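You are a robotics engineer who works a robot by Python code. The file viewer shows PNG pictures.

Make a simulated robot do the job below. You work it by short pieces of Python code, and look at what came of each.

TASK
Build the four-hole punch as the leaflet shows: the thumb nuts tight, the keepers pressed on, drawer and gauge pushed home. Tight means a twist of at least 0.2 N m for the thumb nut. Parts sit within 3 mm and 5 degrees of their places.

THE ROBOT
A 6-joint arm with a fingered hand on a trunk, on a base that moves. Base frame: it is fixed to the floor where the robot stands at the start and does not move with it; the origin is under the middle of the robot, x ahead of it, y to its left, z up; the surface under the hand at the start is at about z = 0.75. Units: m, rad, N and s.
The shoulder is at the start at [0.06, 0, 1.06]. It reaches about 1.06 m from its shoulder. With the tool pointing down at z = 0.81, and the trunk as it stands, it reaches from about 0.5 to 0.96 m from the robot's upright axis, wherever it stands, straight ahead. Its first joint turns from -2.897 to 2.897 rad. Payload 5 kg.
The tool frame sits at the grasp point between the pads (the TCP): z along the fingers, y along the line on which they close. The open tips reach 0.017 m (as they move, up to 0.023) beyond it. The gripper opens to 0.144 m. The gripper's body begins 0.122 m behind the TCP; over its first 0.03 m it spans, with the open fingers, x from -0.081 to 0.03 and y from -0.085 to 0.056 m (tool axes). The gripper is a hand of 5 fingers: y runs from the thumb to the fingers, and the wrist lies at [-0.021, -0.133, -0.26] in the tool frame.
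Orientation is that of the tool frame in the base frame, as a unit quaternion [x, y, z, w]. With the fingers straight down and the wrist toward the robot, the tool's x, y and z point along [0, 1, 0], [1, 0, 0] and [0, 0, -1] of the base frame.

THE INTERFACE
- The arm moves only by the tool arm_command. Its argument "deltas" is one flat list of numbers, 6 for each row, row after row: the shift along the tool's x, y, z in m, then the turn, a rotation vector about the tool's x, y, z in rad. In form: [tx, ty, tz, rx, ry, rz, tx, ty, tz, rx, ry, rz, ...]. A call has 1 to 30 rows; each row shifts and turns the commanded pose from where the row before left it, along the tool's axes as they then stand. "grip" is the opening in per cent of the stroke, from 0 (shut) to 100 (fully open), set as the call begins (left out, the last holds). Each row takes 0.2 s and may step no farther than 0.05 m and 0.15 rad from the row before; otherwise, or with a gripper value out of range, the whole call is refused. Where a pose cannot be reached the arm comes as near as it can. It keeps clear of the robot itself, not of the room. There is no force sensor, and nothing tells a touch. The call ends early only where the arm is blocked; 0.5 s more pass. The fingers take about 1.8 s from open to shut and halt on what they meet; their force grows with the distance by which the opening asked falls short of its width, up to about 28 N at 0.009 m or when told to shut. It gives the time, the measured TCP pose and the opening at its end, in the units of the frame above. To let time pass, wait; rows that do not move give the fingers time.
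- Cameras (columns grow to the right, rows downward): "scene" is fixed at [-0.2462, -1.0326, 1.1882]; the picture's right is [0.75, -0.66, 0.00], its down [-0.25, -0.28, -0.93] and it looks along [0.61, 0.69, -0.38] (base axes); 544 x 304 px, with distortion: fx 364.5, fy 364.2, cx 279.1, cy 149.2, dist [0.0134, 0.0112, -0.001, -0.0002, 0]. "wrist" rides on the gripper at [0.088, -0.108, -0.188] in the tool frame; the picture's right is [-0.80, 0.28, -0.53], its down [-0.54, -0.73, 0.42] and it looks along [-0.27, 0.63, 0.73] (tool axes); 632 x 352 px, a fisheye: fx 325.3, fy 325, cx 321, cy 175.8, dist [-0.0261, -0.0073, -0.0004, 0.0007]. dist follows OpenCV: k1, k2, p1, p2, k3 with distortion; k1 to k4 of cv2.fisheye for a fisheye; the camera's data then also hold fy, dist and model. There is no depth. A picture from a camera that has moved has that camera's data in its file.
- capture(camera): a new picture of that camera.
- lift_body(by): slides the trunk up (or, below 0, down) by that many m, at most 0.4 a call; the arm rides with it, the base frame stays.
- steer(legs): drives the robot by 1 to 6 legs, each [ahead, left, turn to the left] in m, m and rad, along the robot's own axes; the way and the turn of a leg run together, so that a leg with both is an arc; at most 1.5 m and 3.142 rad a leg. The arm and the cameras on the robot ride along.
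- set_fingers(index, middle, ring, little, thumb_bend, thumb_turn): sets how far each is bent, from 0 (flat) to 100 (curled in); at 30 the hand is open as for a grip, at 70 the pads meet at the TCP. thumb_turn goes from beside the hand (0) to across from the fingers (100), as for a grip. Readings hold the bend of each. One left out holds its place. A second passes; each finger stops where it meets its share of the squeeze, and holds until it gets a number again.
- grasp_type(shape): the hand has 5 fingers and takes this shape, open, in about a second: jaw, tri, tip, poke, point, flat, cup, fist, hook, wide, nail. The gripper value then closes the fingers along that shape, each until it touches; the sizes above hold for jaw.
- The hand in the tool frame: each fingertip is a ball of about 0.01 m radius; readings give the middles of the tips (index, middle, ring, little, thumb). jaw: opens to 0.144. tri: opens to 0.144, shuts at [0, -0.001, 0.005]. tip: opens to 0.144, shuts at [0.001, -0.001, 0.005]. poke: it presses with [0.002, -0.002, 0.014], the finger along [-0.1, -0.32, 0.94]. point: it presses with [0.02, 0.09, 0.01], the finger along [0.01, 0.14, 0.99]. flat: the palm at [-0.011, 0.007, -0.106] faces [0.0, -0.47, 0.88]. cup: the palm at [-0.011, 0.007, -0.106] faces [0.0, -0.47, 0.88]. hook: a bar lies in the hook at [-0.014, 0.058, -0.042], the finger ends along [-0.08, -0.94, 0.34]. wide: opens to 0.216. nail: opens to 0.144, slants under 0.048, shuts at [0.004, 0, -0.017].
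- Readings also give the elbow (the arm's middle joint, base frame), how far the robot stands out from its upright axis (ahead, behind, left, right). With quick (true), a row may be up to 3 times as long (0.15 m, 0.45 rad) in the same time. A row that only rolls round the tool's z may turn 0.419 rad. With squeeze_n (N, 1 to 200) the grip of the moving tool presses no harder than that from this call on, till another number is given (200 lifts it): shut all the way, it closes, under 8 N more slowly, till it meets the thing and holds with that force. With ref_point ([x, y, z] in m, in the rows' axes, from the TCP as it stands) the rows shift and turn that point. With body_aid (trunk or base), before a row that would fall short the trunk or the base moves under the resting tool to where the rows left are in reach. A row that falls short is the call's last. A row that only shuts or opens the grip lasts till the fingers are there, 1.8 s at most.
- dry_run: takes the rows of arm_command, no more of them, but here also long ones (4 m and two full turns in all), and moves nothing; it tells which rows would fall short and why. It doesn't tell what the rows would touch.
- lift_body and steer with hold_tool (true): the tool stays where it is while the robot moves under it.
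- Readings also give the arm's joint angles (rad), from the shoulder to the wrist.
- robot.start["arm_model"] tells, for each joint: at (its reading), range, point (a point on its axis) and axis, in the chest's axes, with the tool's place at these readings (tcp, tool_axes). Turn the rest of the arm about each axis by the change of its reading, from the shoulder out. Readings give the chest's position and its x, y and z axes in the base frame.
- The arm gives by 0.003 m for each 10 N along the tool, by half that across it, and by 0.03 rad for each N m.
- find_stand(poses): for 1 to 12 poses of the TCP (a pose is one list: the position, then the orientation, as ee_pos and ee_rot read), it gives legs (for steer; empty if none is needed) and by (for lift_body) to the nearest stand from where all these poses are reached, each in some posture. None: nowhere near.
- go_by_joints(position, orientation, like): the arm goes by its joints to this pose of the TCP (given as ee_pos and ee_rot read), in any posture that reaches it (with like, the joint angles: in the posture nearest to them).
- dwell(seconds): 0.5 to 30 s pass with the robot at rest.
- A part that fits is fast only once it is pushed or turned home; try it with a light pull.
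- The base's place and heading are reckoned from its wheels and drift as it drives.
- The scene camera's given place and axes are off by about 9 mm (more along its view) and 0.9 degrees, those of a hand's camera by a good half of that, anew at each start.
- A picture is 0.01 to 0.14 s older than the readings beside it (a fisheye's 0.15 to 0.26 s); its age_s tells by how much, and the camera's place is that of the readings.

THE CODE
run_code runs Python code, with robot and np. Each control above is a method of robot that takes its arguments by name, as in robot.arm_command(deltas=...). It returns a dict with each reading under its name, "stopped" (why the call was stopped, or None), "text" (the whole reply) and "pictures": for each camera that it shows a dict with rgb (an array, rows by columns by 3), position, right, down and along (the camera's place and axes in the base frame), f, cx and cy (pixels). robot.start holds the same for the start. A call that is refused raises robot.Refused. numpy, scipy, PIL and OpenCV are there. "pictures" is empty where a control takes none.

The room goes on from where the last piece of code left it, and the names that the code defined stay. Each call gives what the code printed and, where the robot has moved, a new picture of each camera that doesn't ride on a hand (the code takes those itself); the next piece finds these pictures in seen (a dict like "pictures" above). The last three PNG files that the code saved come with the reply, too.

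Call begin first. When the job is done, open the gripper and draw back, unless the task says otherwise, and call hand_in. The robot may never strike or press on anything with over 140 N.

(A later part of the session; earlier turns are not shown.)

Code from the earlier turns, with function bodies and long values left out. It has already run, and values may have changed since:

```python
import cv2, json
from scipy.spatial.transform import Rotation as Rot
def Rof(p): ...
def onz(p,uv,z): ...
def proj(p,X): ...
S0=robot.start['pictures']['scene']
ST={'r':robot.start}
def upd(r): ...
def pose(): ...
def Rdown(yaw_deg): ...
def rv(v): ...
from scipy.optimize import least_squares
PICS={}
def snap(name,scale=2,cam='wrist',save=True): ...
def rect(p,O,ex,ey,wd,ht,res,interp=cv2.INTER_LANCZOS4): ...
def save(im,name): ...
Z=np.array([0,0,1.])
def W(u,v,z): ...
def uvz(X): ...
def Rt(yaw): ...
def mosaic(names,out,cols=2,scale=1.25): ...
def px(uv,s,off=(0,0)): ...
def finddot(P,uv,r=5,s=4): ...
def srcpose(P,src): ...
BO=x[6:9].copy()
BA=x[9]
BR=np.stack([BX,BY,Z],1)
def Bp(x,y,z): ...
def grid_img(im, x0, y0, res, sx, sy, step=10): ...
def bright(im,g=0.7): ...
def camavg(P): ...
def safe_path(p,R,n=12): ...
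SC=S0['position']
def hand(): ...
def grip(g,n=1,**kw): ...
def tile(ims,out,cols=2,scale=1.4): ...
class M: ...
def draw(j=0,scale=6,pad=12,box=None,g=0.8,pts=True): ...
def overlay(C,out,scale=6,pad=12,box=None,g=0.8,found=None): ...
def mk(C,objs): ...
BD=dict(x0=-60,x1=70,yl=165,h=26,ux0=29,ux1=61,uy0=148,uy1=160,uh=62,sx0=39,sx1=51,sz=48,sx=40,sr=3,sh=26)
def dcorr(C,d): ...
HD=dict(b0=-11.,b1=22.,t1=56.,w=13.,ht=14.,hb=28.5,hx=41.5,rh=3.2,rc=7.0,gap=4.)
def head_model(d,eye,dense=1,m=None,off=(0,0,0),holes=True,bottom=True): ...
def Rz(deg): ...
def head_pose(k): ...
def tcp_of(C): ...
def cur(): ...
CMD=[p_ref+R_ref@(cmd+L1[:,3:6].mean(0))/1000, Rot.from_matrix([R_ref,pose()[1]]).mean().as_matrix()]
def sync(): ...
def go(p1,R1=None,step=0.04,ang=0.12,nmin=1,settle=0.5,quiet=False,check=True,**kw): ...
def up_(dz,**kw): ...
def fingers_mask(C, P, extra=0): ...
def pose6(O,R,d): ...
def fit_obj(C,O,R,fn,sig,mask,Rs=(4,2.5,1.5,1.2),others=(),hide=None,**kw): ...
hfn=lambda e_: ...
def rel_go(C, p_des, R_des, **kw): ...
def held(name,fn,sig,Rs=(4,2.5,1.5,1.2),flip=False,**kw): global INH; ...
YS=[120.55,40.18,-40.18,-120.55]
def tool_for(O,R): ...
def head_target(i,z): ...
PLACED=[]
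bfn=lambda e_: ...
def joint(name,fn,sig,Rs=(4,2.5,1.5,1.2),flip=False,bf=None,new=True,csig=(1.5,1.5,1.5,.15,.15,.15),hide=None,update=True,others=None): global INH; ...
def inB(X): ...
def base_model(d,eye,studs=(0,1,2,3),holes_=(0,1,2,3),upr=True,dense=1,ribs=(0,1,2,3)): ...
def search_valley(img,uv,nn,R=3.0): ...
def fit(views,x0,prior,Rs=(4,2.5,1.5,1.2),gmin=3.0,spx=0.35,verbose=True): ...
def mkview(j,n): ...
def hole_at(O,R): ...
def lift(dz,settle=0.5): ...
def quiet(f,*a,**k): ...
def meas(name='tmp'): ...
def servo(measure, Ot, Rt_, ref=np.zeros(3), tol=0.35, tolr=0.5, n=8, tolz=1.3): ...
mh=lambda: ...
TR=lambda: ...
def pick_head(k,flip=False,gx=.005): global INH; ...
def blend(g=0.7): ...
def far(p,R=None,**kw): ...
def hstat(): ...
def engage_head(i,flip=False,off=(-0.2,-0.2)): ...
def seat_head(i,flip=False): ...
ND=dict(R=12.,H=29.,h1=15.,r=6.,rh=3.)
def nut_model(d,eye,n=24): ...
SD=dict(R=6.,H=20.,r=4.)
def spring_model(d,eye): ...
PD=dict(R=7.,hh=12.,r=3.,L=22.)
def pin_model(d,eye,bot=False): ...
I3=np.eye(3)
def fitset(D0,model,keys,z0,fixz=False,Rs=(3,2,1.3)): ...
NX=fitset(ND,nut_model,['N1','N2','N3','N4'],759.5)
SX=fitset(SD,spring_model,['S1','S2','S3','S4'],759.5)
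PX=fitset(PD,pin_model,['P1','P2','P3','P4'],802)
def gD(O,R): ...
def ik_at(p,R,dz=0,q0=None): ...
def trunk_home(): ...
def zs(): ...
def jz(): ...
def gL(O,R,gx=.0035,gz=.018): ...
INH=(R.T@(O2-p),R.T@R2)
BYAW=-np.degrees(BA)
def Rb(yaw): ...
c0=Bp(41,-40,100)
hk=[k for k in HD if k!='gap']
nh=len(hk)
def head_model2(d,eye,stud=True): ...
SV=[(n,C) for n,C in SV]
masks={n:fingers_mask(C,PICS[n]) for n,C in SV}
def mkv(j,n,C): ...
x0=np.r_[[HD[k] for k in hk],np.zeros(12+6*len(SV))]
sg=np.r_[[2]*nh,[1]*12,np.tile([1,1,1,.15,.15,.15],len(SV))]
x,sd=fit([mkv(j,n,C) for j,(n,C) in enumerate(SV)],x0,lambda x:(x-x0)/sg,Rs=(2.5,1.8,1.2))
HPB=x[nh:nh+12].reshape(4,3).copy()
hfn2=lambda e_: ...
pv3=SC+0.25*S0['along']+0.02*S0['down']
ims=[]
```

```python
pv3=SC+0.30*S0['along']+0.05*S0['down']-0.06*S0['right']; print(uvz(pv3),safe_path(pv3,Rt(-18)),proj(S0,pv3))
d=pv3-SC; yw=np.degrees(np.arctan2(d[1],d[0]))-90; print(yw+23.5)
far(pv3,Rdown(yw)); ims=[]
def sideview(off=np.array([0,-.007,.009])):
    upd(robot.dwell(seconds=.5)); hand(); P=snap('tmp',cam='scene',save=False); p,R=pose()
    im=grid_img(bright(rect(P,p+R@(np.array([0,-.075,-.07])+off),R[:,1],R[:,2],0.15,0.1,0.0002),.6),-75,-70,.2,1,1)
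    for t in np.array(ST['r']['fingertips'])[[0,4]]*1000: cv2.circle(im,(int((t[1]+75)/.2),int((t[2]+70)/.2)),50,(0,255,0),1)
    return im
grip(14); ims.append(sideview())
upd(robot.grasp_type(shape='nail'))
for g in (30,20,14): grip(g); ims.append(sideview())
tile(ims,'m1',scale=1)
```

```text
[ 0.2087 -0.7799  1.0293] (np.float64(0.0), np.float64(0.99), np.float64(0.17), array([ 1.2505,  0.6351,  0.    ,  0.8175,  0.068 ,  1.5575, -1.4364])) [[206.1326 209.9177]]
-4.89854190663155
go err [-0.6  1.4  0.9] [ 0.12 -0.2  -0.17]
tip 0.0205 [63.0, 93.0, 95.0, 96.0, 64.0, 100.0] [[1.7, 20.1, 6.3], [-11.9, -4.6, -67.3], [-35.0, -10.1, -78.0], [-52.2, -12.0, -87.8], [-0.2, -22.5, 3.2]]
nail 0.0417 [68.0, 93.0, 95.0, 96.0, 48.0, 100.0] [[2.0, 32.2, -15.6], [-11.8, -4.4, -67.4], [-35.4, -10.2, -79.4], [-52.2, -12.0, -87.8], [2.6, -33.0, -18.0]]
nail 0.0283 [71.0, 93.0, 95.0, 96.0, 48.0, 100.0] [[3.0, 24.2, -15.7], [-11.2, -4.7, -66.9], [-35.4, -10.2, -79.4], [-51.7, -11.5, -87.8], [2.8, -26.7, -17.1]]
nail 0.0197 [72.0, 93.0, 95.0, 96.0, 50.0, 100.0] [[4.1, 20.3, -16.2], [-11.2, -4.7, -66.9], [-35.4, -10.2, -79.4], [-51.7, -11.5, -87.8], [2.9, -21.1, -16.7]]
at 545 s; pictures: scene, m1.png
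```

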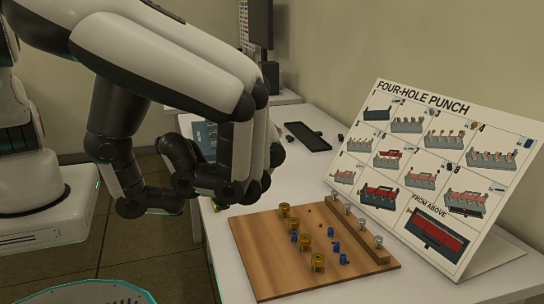

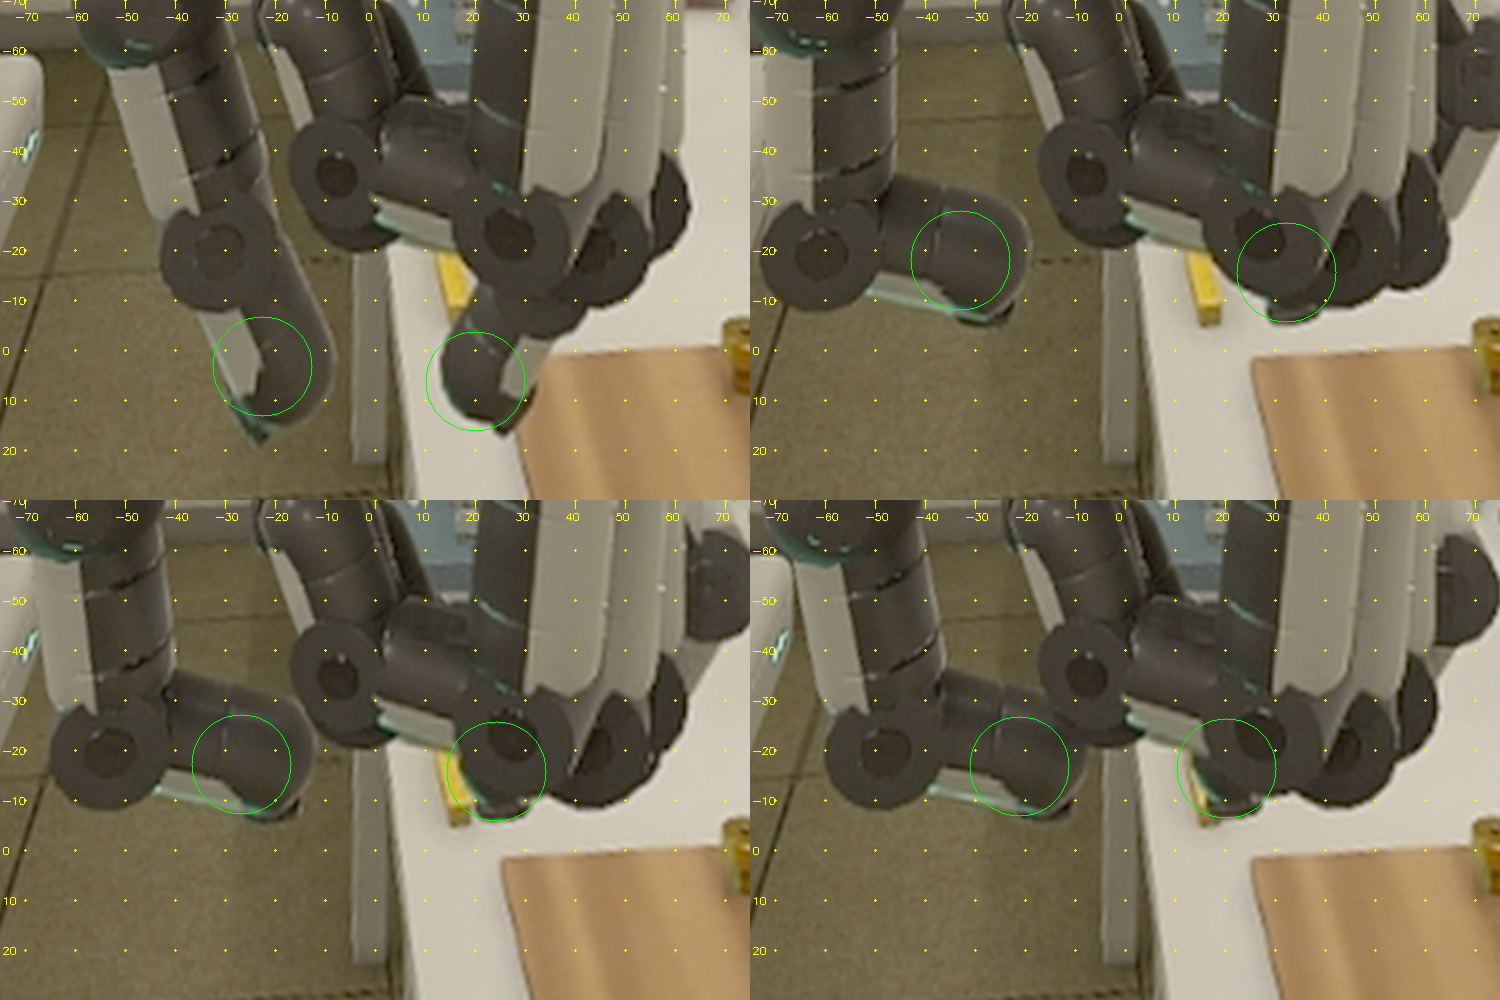

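```python
upd(robot.grasp_type(shape='tip')); grip(22)
ND.update(H=27.3); ZBD=0.7607
nfn=lambda e_:nut_model(ND,e_); sfn=lambda e_:spring_model(SD,e_); pfn=lambda e_:pin_model(PD,e_)
BOARD={}
for i in range(4): BOARD['N%d'%i]=(NX[i].copy(),I3,nfn); BOARD['S%d'%i]=(SX[i].copy(),I3,sfn); BOARD['P%d'%i]=(PX[i].copy(),I3,pfn)
def board_cam(name,free=None,new=True,fsig=(1.5,1.5,.05,.02,.02,.02)):
    P=snap(name,save=False) if new else PICS[name]; C0=camavg(P); mask=fingers_mask(C0,P)
    def v(x):
        objs=[o for k,o in BOARD.items() if k!=free]
        if free: O,R,fn=BOARD[free]; objs.append((*pose6(O,R,x[6:]),fn))
        return dcorr(C0,x[:6]),objs,mask
    sg=np.r_[[1.3,1.3,1.3,.1,.1,.1],fsig] if free else np.array([1.3,1.3,1.3,.1,.1,.1])
    x,sd=fit([v],np.zeros(len(sg)),lambda x:x/sg,Rs=(4,2.5,1.5,1.2)); C,objs,_=v(x); print('cam',x[:6].round(2),sd[:3].round(2),'obj',x[6:9].round(2))
    return (C,objs[-1][0],objs[-1][1]) if free else C
def pinch_pose(X,Rg,c=(0.0005,-0.0002,0.0062)): return X-Rg@np.array(c),Rg    # X: where the index tip's height meets the axis
Rg=Rt(-30); pg,_=pinch_pose(NX[0]+Z*.022,Rg)
far(W(0.36,-0.5,0.96),Rg); far(pg+Z*.10,Rg); far(pg+Z*.03,Rg)
C,O2,R2=board_cam('t1','N0'); save(draw(0,4),'m1'); hand()
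```

```text
go err [-0.2  0.7 -0.9] [-0.25  0.04  0.22]
go err [-0.5  2.4  3.6] [ 0.    0.   -0.25]
go err [-1.7  2.3 -0.8] [0.18 0.18 0.48]
fit n [181] med|r| [0.19]
cam [ 0.65  1.07 -0.84  0.01 -0.05 -0.01] [0.15 0.22 0.24] obj [ 0.13 -0.41  0.  ]
tip 0.0316 [61.0, 93.0, 95.0, 96.0, 61.0, 100.0] [[1.1, 24.7, 5.8], [-13.8, -5.2, -66.0], [-34.9, -10.5, -78.2], [-51.7, -11.5, -87.8], [0.2, -26.8, 3.8]]
at 555 s; pictures: scene, m1.png
```

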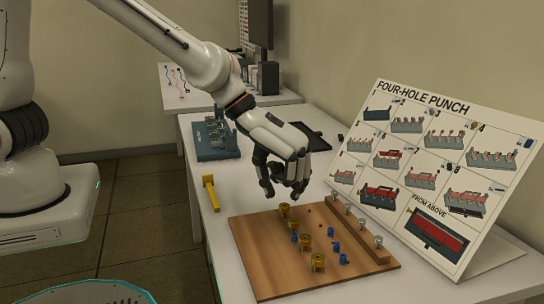

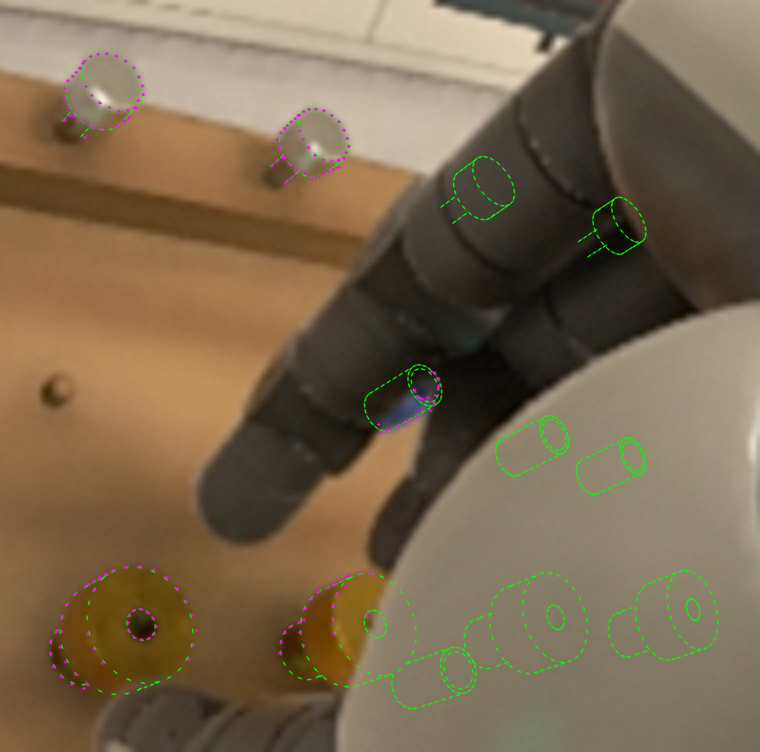

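```python
def pick_round(key,h,Rg,sq=15,tol=0.0007,fn=None):
    global INH
    C,O2,R2=board_cam('t1',key); pg,_=pinch_pose(O2+Z*h,Rg); rel_go(C,pg+Z*.012,Rg,step=.01,quiet=True)
    for it in range(4):
        C,O2,R2=quiet(board_cam,'t1',key); pg,_=pinch_pose(O2+Z*h,Rg); p,R=tcp_of(C); d=pg-p; print('d',(d*1000).round(2))
        if np.hypot(*d[:2])<tol or it==3: break
        go(CMD[0]+d*[.9,.9,0]+Z*0.0015*(-1)**it,quiet=True)
    lift(d[2]); C,O2,R2=board_cam('t2',key); p,R=tcp_of(C); print('before',(R.T@(O2-p)*1000).round(2)); im0=draw(0,8,box=(270,200,370,310))
    grip(0,squeeze_n=sq); upd(robot.dwell(seconds=.5)); hand()
    C,O2,R2=board_cam('t3',key,fsig=(1.5,1.5,.1,1,1,.02)); p,R=tcp_of(C); INH=(R.T@(O2-p),R.T@R2); print('after',(INH[0]*1000).round(2),'axis',INH[1][:,2]); im1=draw(0,8,box=(270,200,370,310))
    tile([im0,im1],'m1',scale=1)
pick_round('N0',0.022,Rg)
```

```text
fit n [178] med|r| [0.17]
cam [ 0.58  1.17 -0.75  0.01 -0.05 -0.  ] [0.15 0.23 0.24] obj [ 0.04 -0.38  0.  ]
d [ -1.3    2.61 -10.27]
d [ -0.85  -0.17 -12.28]
d [ -0.69  -0.02 -10.12]
fit n [146] med|r| [0.2]
cam [ 1.79  0.66 -0.58 -0.03  0.01 -0.  ] [0.17 0.32 0.29] obj [-0.35 -0.88  0.  ]
before [-0.29 -1.64 28.33]
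tip 0.02 [65.0, 100.0, 100.0, 100.0, 65.0, 100.0] [[1.2, 19.1, 4.9], [-12.3, -4.6, -81.7], [-34.8, -7.9, -91.3], [-52.1, -7.9, -98.5], [0.4, -19.3, 4.1]]
fit n [104] med|r| [0.15]
cam [ 1.75  1.51 -0.88  0.02  0.02  0.03] [0.18 0.33 0.31] obj [ 0.21  2.46 -0.01]
after [ 1.96 -3.4  28.11] axis [ 0.0092 -0.0057 -1.    ]
at 562 s; pictures: scene, m1.png
```

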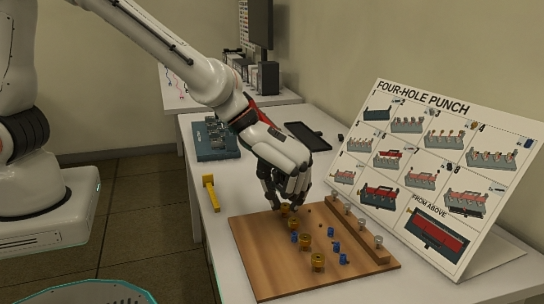

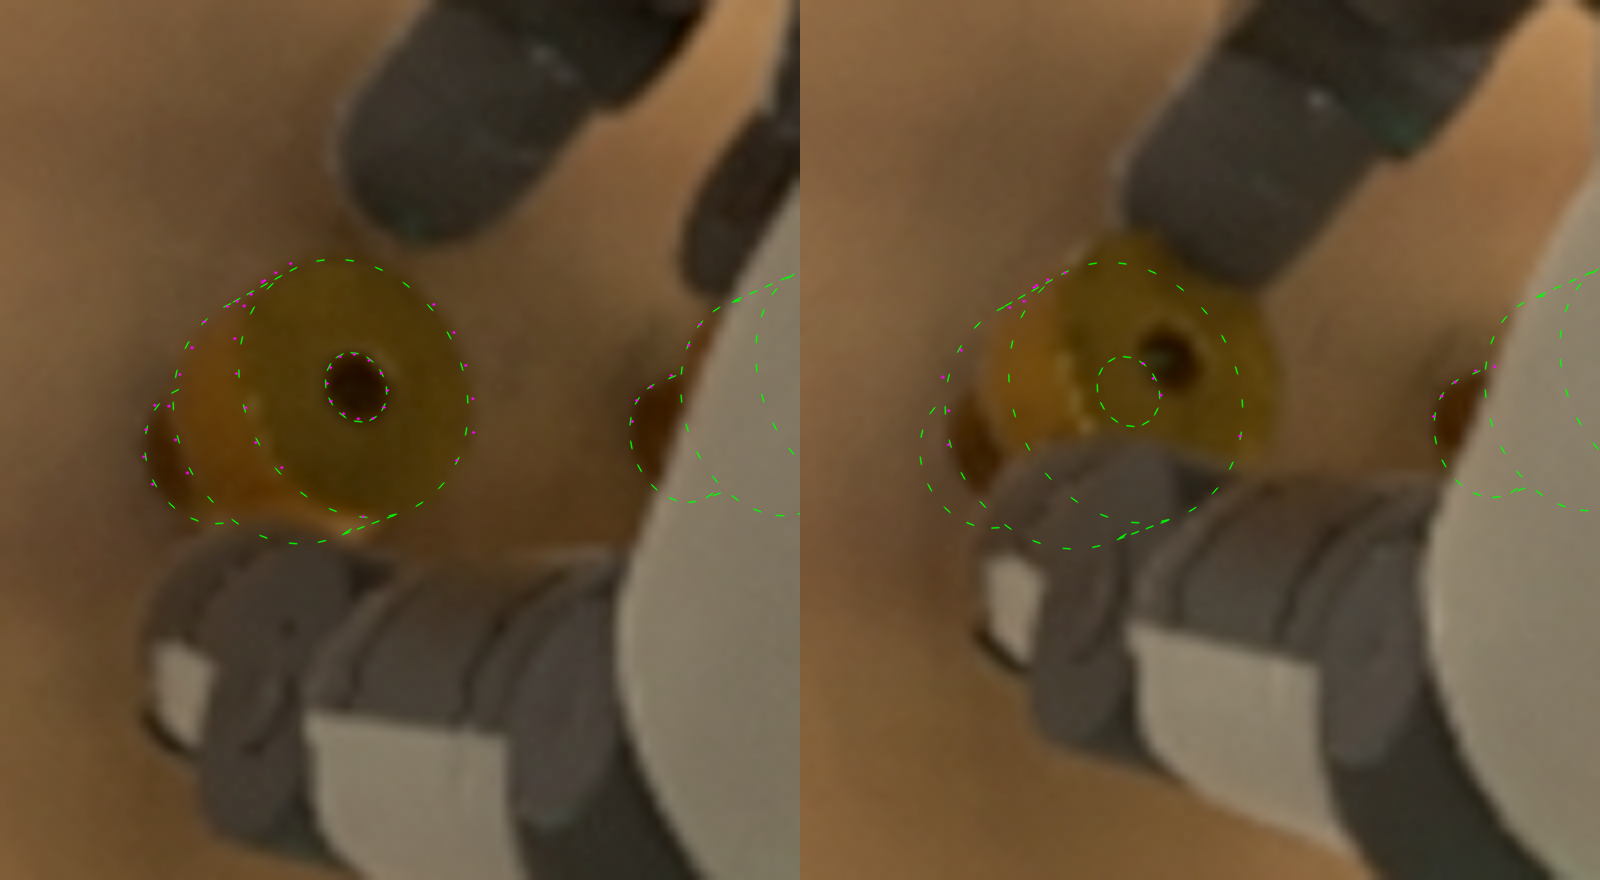

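```python
P=PICS['t3']; C=board_cam('t3',new=False); O,R,fn=BOARD['N0']; uv=finddot(P,proj(C,O+Z*ND['H']/1000)[0],5,6)
O1=onz(C,uv,O[2]+ND['H']/1000)[0]-Z*ND['H']/1000; del BOARD['N0']
O2,R2,x,sd=fit_obj(C,O1,I3,nfn,[1,1,.1,2,2,.01],fingers_mask(C,P),Rs=(2.5,1.5,1.2)); p,R=tcp_of(C); INH=(R.T@(O2-p),R.T@R2); print(INH[0]*1000,INH[1][:,2],sd)
im0=draw(0,8,box=(270,200,370,310))
lift(0.03); trunk_home(); up_(0.08); hand()
# scene camera calibration on the first scene picture
def scorr(C,d):
    Q=dict(C); R=Rof(C); u_,_,vt=np.linalg.svd(R); R=u_@vt; Q['position']=C['position']+R@d[:3]/1000; Q['right'],Q['down'],Q['along']=(R@rv(np.radians(d[3:6]))).T; return Q
S0c={k:v for k,v in S0.items()}
uvs=np.array([px(a,3) for a in[(852,617),(881,661),(915,712),(953,771),(1003,578),(1042,617),(1086,662),(1136,714),(657,312)]])
Xs=np.vstack([NX+Z*.0273,PX,Bp(45,152.6,68)])
s=least_squares(lambda d:np.r_[(proj(scorr(S0c,d),Xs)-uvs).ravel()/.7,d[:3]/8,d[3:]/.7],np.zeros(6)); print(s.x,s.fun[:18].round(1))
objs=[(NX[i],I3,nfn) for i in range(4)]+[(SX[i],I3,sfn) for i in range(4)]+[(PX[i],I3,pfn) for i in range(4)]+[(*head_pose(k),hfn) for k in range(4)]+[(BO,BR,lambda e_:base_model(dict(BD,front=1),e_,dense=2,ribs=()))]
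x,sd=fit([lambda d:(scorr(S0c,d),objs,None)],s.x,lambda d:np.r_[d[:3]/8,d[3:]/.7],Rs=(2,1.5,1.2)); print(x,sd); SCX=x.copy()
save(draw(0,5),'m1'); save(im0,'m0')
```

```text
fit n [107] med|r| [0.17]
cam [ 1.77  1.71 -0.86  0.01 -0.01 -0.01] [0.14 0.29 0.29] obj []
fit n [24] med|r| [0.25]
[-1.1879  1.1823 28.1128] [ 0.0248  0.01   -0.9997] [0.4972 0.555  0.0997 1.1918 1.1086 0.01  ]
go err [ 1.4 -3.8 -3. ] [ 0.13 -0.14 -0.02]
tip 0.02 [65.0, 100.0, 100.0, 100.0, 65.0, 100.0] [[1.2, 19.1, 4.9], [-13.1, -3.7, -83.6], [-36.1, -7.3, -92.8], [-51.9, -8.3, -100.8], [0.4, -19.3, 4.1]]
[  1.7473  -5.2514 -10.7181   0.083    0.9046  -0.224 ] [-0.3 -0.1 -0.4 -0.  -0.6 -0.1 -0.2  0.2  0.6 -0.6  0.2 -0.3  0.1 -0.1  0.6  0.3  0.1  0.4]
fit n [1328] med|r| [0.23]
[ -1.2194 -16.4874 -16.2492  -0.6505   1.1115   0.1421] [0.3585 0.3734 0.3276 0.0237 0.0201 0.0337]
at 566 s; pictures: scene, m1.png, m0.png
```

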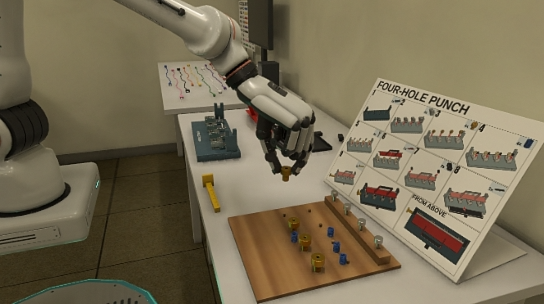

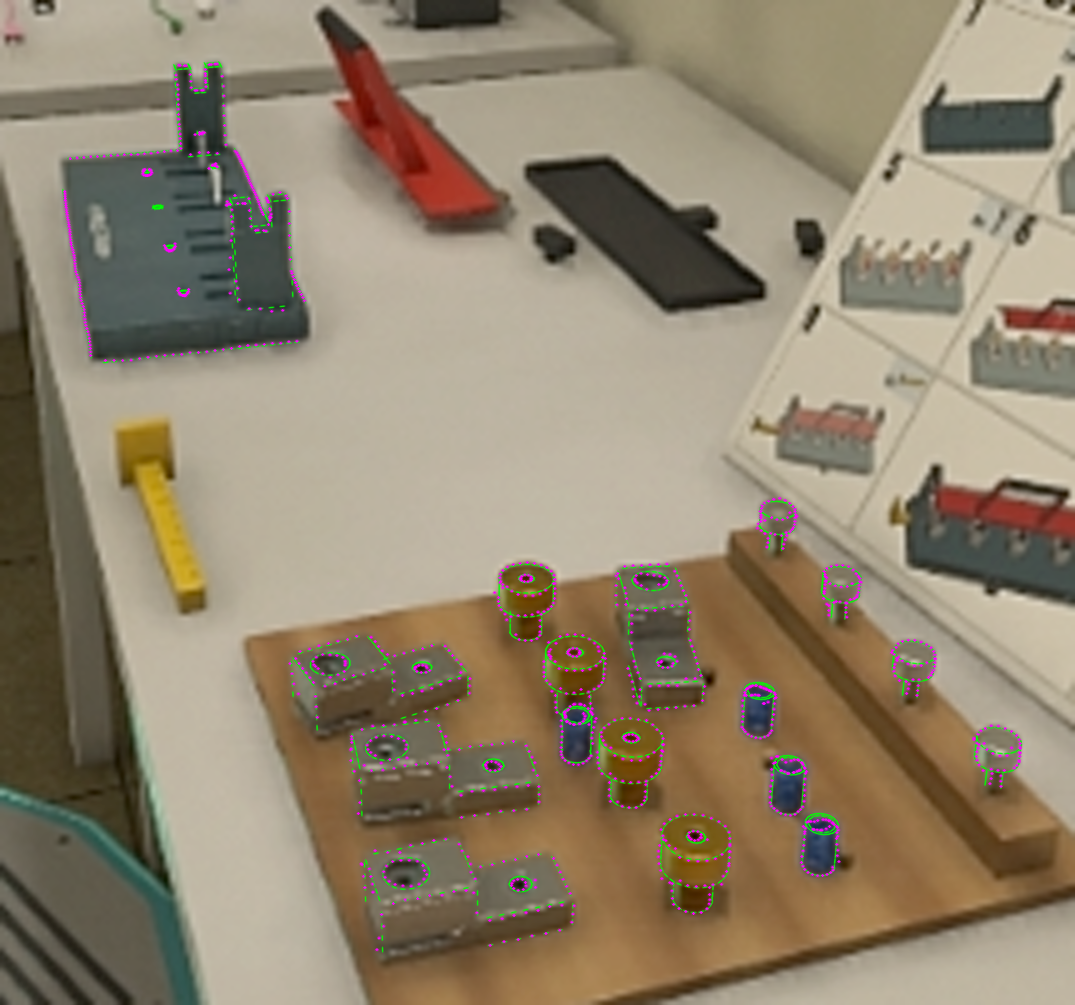

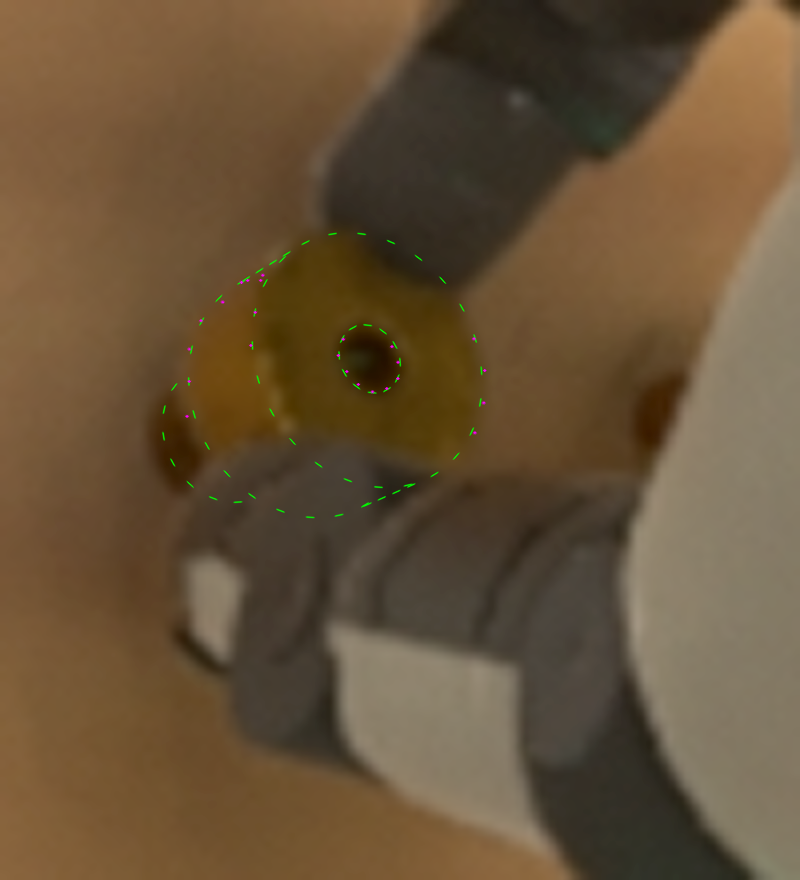

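```python
def capsules(ft):
    ft=np.array(ft)*1000; c=[]
    t=ft[0]; c+=[(t,t+[2,11,-19],9.),(t+[2,11,-19],t+[5,27,-43],11.),(t+[5,27,-43],np.array([17,45,-115.]),12.)]
    t=ft[4]; c+=[(t,t+[0,-12,-23],11.),(t+[0,-12,-23],np.array([2,min(-48,t[1]-20),-68]),13.)]
    t=ft[1]
    if t[2]>-30: c+=[(t,t+[0,21,-11],9.5),(t+[0,21,-11],t+[0,38,-49],11.)]
    else: c+=[(np.array([-18,42,-34.]),np.array([-15,5,-42.]),11.5),(np.array([-18,42,-34.]),np.array([-12,45,-115.]),11.5)]
    t=ft[2]
    if t[2]>-30: c+=[(t,t+[0,21,-11],9.5),(t+[0,21,-11],t+[0,38,-49],11.)]
    else: c+=[(np.array([-40,38,-44.]),np.array([-37,2,-50.]),11.5),(np.array([-40,38,-44.]),np.array([-36,45,-115.]),11.5),(np.array([-62,25,-56.]),np.array([-56,-6,-62.]),11.)]
    return c
def segdist(P,Q,a,b):
    # least distance between segments P->Q (many) and a->b, by sampling a->b
    S=a+np.linspace(0,1,9)[:,None]*(b-a); d=Q-P; t=np.clip(((S[None]-P[:,None])*d[:,None]).sum(2)/(d*d).sum(1)[:,None],0,1)
    return np.linalg.norm(P[:,None]+t[...,None]*d[:,None]-S[None],axis=2).min(1),t
def hider(ft,toolpose,margin=1.2):
    caps=capsules(ft)
    def hide(C,Pw,uv,tag):
        p,R=toolpose(C); P=(Pw-p)@R*1000; E=np.tile((C['position']-p)@R*1000,(len(P),1)); h=np.zeros(len(P),bool)
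        for a,b,r_ in caps: h|=segdist(P,E,a,b)[0]<r_+margin
        return h
    return hide
PALM=[np.array([(690,600),(700,520),(745,425),(815,365),(815,205),(835,178),(900,168),(1050,230),(1264,400),(1264,704),(1065,704),(990,560),(760,670),(690,650)],np.float32)/2]
def joint(name,fn,sig,Rs=(4,2.5,1.5,1.2),flip=False,bf=None,new=True,csig=(1.5,1.5,1.5,.12,.12,.12),update=True,others=None):
    global INH
    P=snap(name,save=False) if new else PICS[name]; C0=camavg(P)
    oth=list(PLACED) if others is None else others
    def v(x):
        C=dcorr(C0,x[:6]); objs=[(BO,BR,bf or bfn)]+oth
        if fn is not None: p,R=tcp_of(C); objs=objs+[(*pose6(p+R@INH[0],R@INH[1],x[6:]),fn)]
        return C,objs,PALM
    v.hide=hider(P['rd']['fingertips'],tcp_of)
    sg=np.r_[csig,sig] if fn is not None else np.array(csig)
    x,sd=fit([v],np.zeros(len(sg)),lambda x:x/sg,Rs=Rs); C,objs,_=v(x); p,R=tcp_of(C)
    print('cam corr',x[:6].round(2),'sd',sd[:3].round(2))
    if fn is None: return C
    O2,R2,_=objs[-1]
    if update: INH=(R.T@(O2-p),R.T@R2)
    print('in tool',(R.T@(O2-p)*1000).round(2),'axis',(R.T@R2)[:,2].round(3),'| on base',inB(O2).round(2),np.degrees(Rot.from_matrix(BR.T@R2).as_rotvec()).round(2),'sd',sd[6:].round(2))
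    return C,O2,R2
pv4=SC+0.33*S0['along']+0.04*S0['down']-0.03*S0['right']; d=pv4-SC; YW0=np.degrees(np.arctan2(d[1],d[0]))-90; print(uvz(pv4))
def show_scene(pre,yaws=(0,-45,-90)):
    out=[]
    for yw in yaws:
        far(pv4,Rdown(YW0+yw),quiet=True); P=snap(pre+str(yw),cam='scene',save=False); Q=snap(pre+'w'+str(yw),save=False); P['tp']=srcpose(Q,'avg'); out.append((P,Q))
    return out
def inhand_fit(out,fn,sig,boxr=32,ssig=2.0,Rs=(5,3,2,1.3),wrist=(0,),dims=None,model=None):
    global INH
    views=[]; nd=len(dims) if dims else 0; dk=list(dims) if dims else []
    def F(x): return (lambda e_:model(dict(zip(dk,x[9+6*len(out):])),e_)) if dims else fn
    for j,(P,Q) in enumerate(out):
        def v(x,j=j,P=P):
            p,R=P['tp']; d=x[9+6*j:15+6*j]; p=p+(x[6:9]+d[:3])/1000; R=rv(np.radians(d[3:]))@R; v_pose[j]=(p,R)
            return scorr(P,SCX),[(*pose6(p+R@INH[0],R@INH[1],x[:6]),F(x))],None
        v.hide=hider(P['rd']['fingertips'],lambda C,j=j:v_pose[j],2.0); views.append(v)
    v_pose={}
    for j in wrist:
        Q=out[j][1]; C=camavg(Q); p,R=tcp_of(C)
        def v(x,C=C,p=p,R=R): return C,[(*pose6(p+R@INH[0],R@INH[1],x[:6]),F(x))],PALM
        v.hide=hider(Q['rd']['fingertips'],tcp_of); views.append(v)
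    sg=np.r_[sig,[ssig]*3,np.tile([.8,.8,.8,.1,.1,.1],len(out)),[2]*nd]; x0=np.r_[np.zeros(9+6*len(out)),[dims[k] for k in dk]]; x0[6:9]=SOFF
    x,sd=fit(views,x0,lambda x:(x-x0)/sg,Rs=Rs); INH=pose6(*INH,x[:6])
    print('in tool',(INH[0]*1000).round(2),'axis',INH[1][:,2].round(4),'sd',sd[:6].round(2),'scene off',x[6:9].round(2))
    if dims: print({k:(round(float(a),2),round(float(b),2)) for k,a,b in zip(dk,x[-nd:],sd[-nd:])})
    tile([draw(j,7,pad=14) for j in range(len(views))],'m1',cols=len(views),scale=1); return x
SOFF=np.zeros(3)
far(W(0.34,-0.6,0.98),Rt(-15)); out=show_scene('n')
ims=[]
for P,Q in out:
    p,R=P['tp']; C=scorr(P,SCX); ims.append(overlay(C,mk(C,[(p+R@INH[0],R@INH[1],nfn)]),7,pad=20))
tile(ims,'m1',3,1)
```

```text
[ 0.247  -0.7591  1.0273]
go err [-3.  -3.4 -4.7] [-0.   -0.26 -0.06]
at 576 s; pictures: scene, m1.png
```

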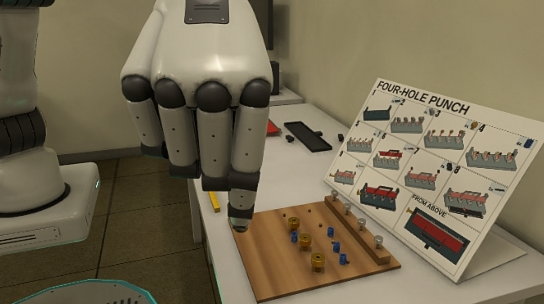

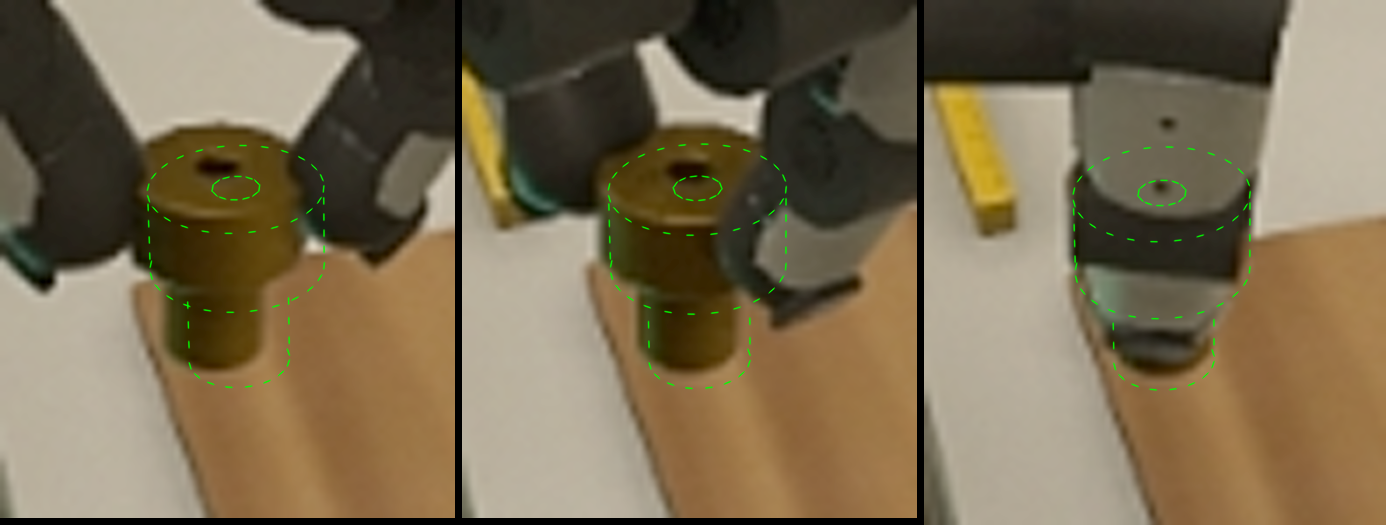

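```python
SOFF=np.array([-1.,1.5,2.5])
x=inhand_fit(out[:2],nfn,[1.5,1.5,.6,3,3,.01],wrist=(0,1),dims=ND,model=nut_model); print(x[9:21].round(2))
```

```text
fit n [47, 33, 38, 38] med|r| [0.14, 0.18, 0.25, 0.34]
in tool [-0.84 -0.22 28.05] axis [ 0.0134  0.0557 -0.9984] sd [0.17 0.41 0.53 0.34 0.34 0.01] scene off [-0.7   1.42  1.88]
{'R': (12.58, 0.08), 'H': (27.63, 0.22), 'h1': (16.63, 0.24), 'r': (6.81, 0.1), 'rh': (3.14, 0.07)}
[-0.5   0.47  0.3   0.01 -0.   -0.    0.54 -0.48 -0.4   0.01  0.01  0.  ]
at 576 s; pictures: m1.png
```

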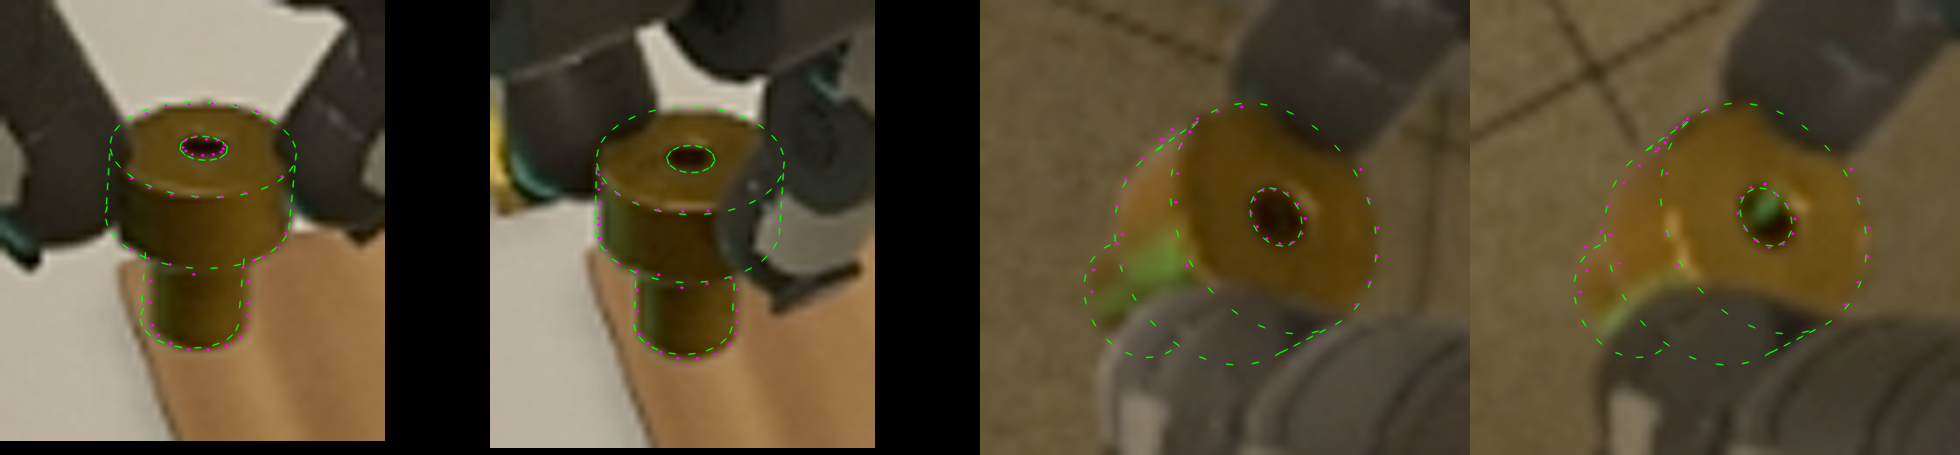

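```python
def upright(inh,ztop):
    top=inh[0]+inh[1][:,2]*ztop; R=np.diag([1.,-1,-1]); return top-R[:,2]*ztop,R
INH=upright(INH,.0275); SOFF=x[6:9].copy(); ND.update(R=12.2,H=28,h1=16.3,r=6.9)
x=inhand_fit(out[:2],nfn,[1.5,1.5,.6,2,2,.01],wrist=(0,1),dims=ND,model=nut_model,Rs=(2.5,2,1.5,1.3,1.2)); print(x[9:21].round(2))
```

```text
fit n [48, 32, 36, 33] med|r| [0.14, 0.19, 0.26, 0.23]
in tool [-0.61 -0.18 27.98] axis [ 0.0086  0.0537 -0.9985] sd [0.29 0.33 0.53 0.33 0.33 0.01] scene off [-0.57  1.77  1.39]
{'R': (12.55, 0.08), 'H': (27.8, 0.22), 'h1': (16.93, 0.24), 'r': (6.8, 0.1), 'rh': (3.14, 0.07)}
[-0.47  0.44  0.28  0.01  0.   -0.    0.49 -0.39 -0.36  0.01  0.01  0.  ]
at 576 s; pictures: m1.png
```

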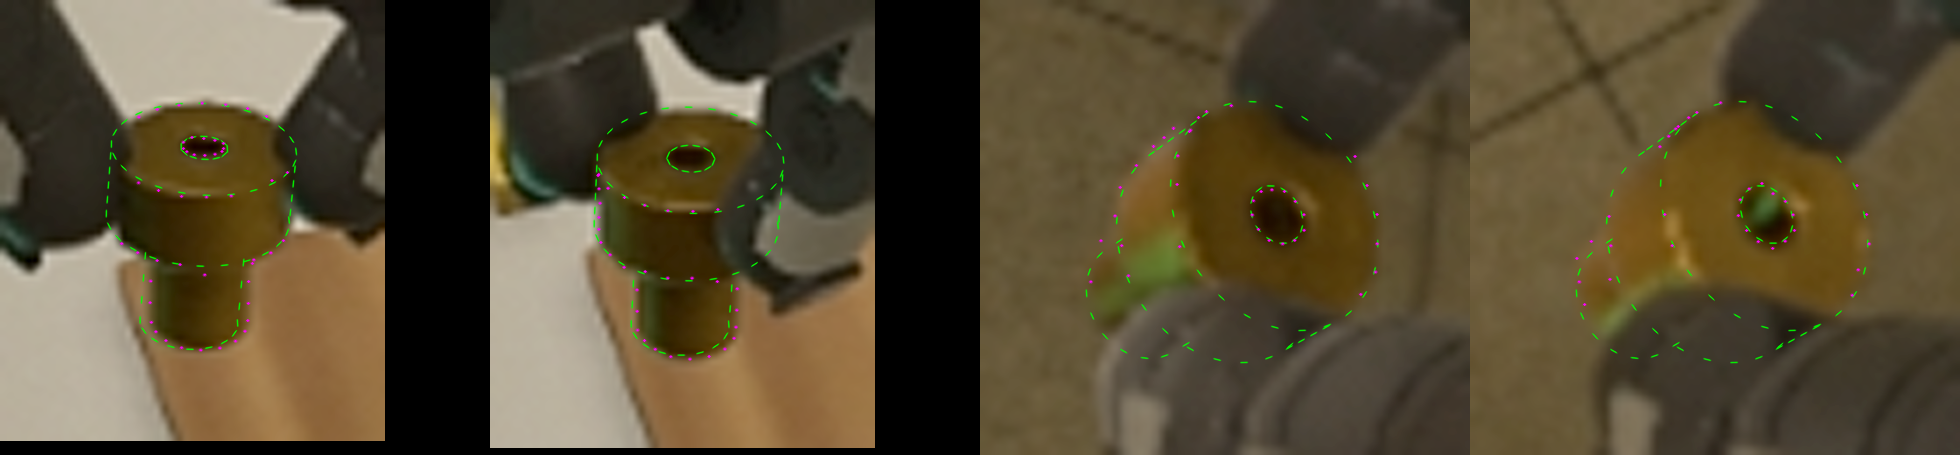

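```python
ND['bv']=0.8
def nut_model(d,eye,n=24,neck=True):
    m=M(); b=d['bv']; m.cyl((0,0,0),d['R'],d['h1']+b,d['H']-b,eye,n,5,'nh',top=False,bot=False)
    m.occ[-1]=('c',np.zeros(3),d['R']-b*.5,d['h1']+b*.5,d['H']-b*.5,2)
    m.circ((0,0,d['H']-b*.35),d['R']-b*.35,n,'nt'); m.circ((0,0,d['h1']+b*.35),d['R']-b*.35,n,'nb')
    m.cyl((0,0,0),d['r'],1,d['h1'],eye,16,7,'nn',top=False,bot=False); m.occ[-1]=('c',np.zeros(3),d['r']-.4,.4,d['h1']+1,2); m.circ((0,0,.25),d['r']-.25,16,'nnb')
    m.circ((0,0,d['H']),d['rh'],16,'nhole'); m.done()
    if not neck: m.tag[np.char.startswith(m.tag,'nn')]='off'
    return m
INH=upright(INH,.0275); NDf={k:ND[k] for k in('R','H','h1','r','rh')}
x=inhand_fit(out[:2],nfn,[.5,.5,.3,3,3,.01],wrist=(),dims=NDf,model=lambda d,e_:nut_model(dict(d,bv=.8),e_),Rs=(2.5,2,1.5,1.3,1.2)); print(x[9:21].round(2))
```

```text
fit n [56, 33] med|r| [0.13, 0.18]
in tool [-0.24  1.11 28.03] axis [ 0.0035  0.0551 -0.9985] sd [0.47 0.48 0.3  0.34 0.9  0.01] scene off [-1.91  1.96  1.63]
{'R': (12.55, 0.25), 'H': (28.44, 0.31), 'h1': (16.76, 0.28), 'r': (6.9, 0.09), 'rh': (2.62, 0.13)}
[-0.75  0.34  0.11  0.   -0.01 -0.    0.56 -0.25 -0.15  0.02  0.01  0.  ]
at 576 s; pictures: m1.png
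```

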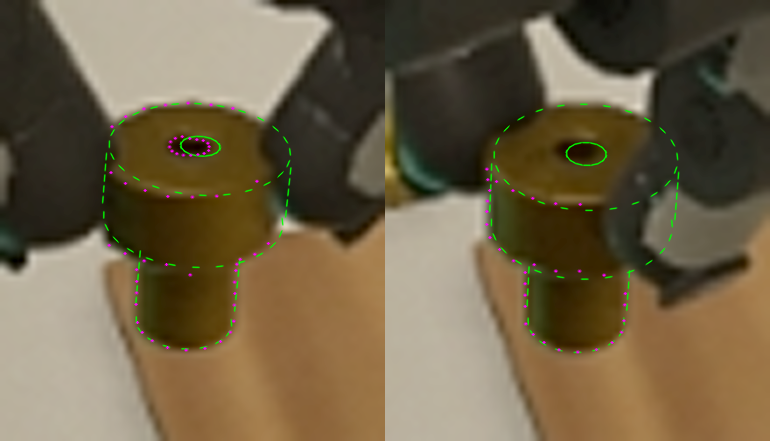

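```python
def inhand_fit(out,fn,sig,ssig=1.5,Rs=(5,3,2,1.3),wrist=(0,),dims=None,model=None,name='m1'):
    global INH
    views=[]; nd=len(dims) if dims else 0; dk=list(dims) if dims else []; I0=INH; v_pose={}
    def F(x): return (lambda e_:model(dict(zip(dk,x[9+6*len(out):])),e_)) if dims else fn
    for j,(P,Q) in enumerate(out):
        def v(x,j=j,P=P):
            p,R=P['tp']; d=x[9+6*j:15+6*j]; p=p+(x[6:9]+d[:3])/1000; R=rv(np.radians(d[3:]))@R; v_pose[j]=(p,R)
            return scorr(P,SCX),[(*pose6(p+R@I0[0],R@I0[1],x[:6]),F(x))],None
        v.hide=hider(P['rd']['fingertips'],lambda C,j=j:v_pose[j],1.5); views.append(v)
    for j in wrist:
        Q=out[j][1]; C=camavg(Q); p,R=tcp_of(C)
        def v(x,C=C,p=p,R=R): return C,[(*pose6(p+R@I0[0],R@I0[1],x[:6]),F(x))],PALM
        v.hide=hider(Q['rd']['fingertips'],tcp_of); views.append(v)
    sg=np.r_[sig,[ssig]*3,np.tile([.8,.8,.8,.1,.1,.1],len(out)),[2]*nd]; x0=np.r_[np.zeros(9+6*len(out)),[dims[k] for k in dk]]; x0[6:9]=SOFF
    x,sd=fit(views,x0,lambda x:(x-x0)/sg,Rs=Rs); INH=pose6(*I0,x[:6])
    print('in tool',(INH[0]*1000).round(2),'axis',INH[1][:,2].round(4),'sd',sd[:6].round(2),'scene off',x[6:9].round(2))
    if dims: print({k:(round(float(a),2),round(float(b),2)) for k,a,b in zip(dk,x[-nd:],sd[-nd:])})
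    tile([draw(j,7,pad=14) for j in range(len(views))],name,cols=len(views),scale=1); return x
ND.update(R=12.5,H=28.,h1=16.3,r=6.9,rh=3.1)
x=inhand_fit(out[:2],nfn,[1,1,.5,2,2,.01],wrist=(0,1),Rs=(2.5,2,1.5,1.3))
```

```text
fit n [58, 36, 42, 42] med|r| [0.21, 0.17, 0.34, 0.4]
in tool [-0.58 -0.46 27.85] axis [ 0.0122  0.055  -0.9984] sd [0.22 0.3  0.4  0.3  0.31 0.01] scene off [-1.29  0.53  1.97]
at 576 s; pictures: m1.png
```

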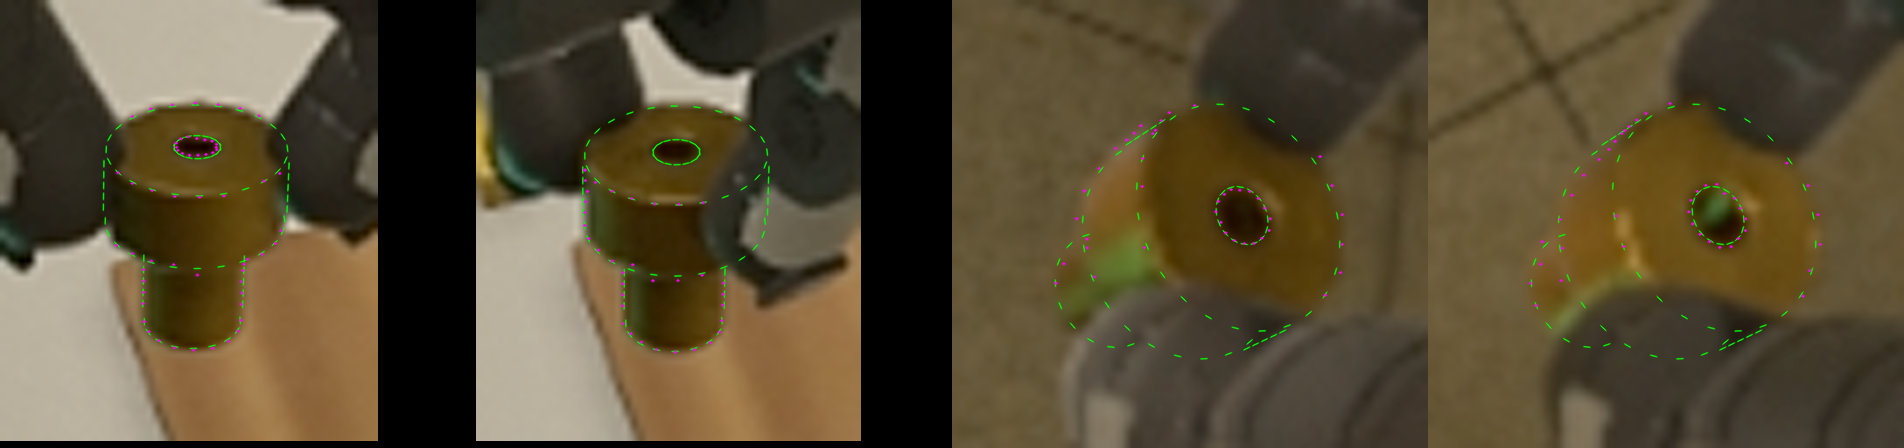

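```python
FLP=np.diag([1.,-1,-1]); BD['front']=0
def level_inh():
    # same axis, no twist about it
    a=INH[1][:,2]; ax=np.cross([0,0,-1.],a); s=np.linalg.norm(ax); return INH[0],rv(ax/max(s,1e-9)*np.arcsin(s))@FLP
INH=level_inh()
def nut_target(i,z,yaw): return Bp(BD['sx'],YS[i],z),Rb(yaw)@FLP
far(W(0.36,-0.45,0.98),Rt(-30)); O,R=nut_target(2,40,20); far(*tool_for(O+Z*.08,R)); far(*tool_for(O,R))
mn=lambda:quiet(joint,'tmp',nfn,[.03,.03,.03,.03,.03,.01],update=False)
C,O2,R2=joint('t5',nfn,[.5,.5,.05,.1,.1,.01],update=False); save(draw(0,4,g=.7),'m0')
C,O2,R2=servo(mn,*nut_target(2,29.5,20),tol=.4,n=6)
save(draw(0,9,g=.7,box=(230,190,370,310)),'m1')
```

```text
go err [ 1.6 -1.   1.6] [ 0.    0.   -0.14]
go err [-1.   1.2 -0.8] [ 0.06  0.03 -0.02]
go err [ 1.3 -0.5 -4. ] [ 0.06  0.03 -0.02]
fit n [488] med|r| [0.19]
cam corr [ 0.98  0.29 -0.97  0.02 -0.19  0.02] sd [0.06 0.05 0.07]
in tool [-0.33 -0.49 27.85] axis [ 0.012  0.055 -0.998] | on base [ 43.38 -39.31  34.96] [  0.03  -0.22 109.99] sd [0.08 0.13 0.05 0.1  0.1  0.01]
 servo err [-2.33 -0.66 -5.45] [-0.17  0.1   0.01]
 servo err [-0.14  0.92 -0.5 ] [-0.16  0.1   0.03]
 servo err [ 0.9  -0.97 -1.61] [-0.17  0.09  0.02]
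 servo err [ 0.89  0.8  -0.15] [-0.17  0.1   0.04]
 servo err [-0.09  0.19 -1.41] [-0.17  0.09  0.01]
 servo err [ 0.03 -0.51 -0.01] [-0.15  0.08  0.04]
 servo: not within tolerance
at 592 s; pictures: scene, m0.png, m1.png
```

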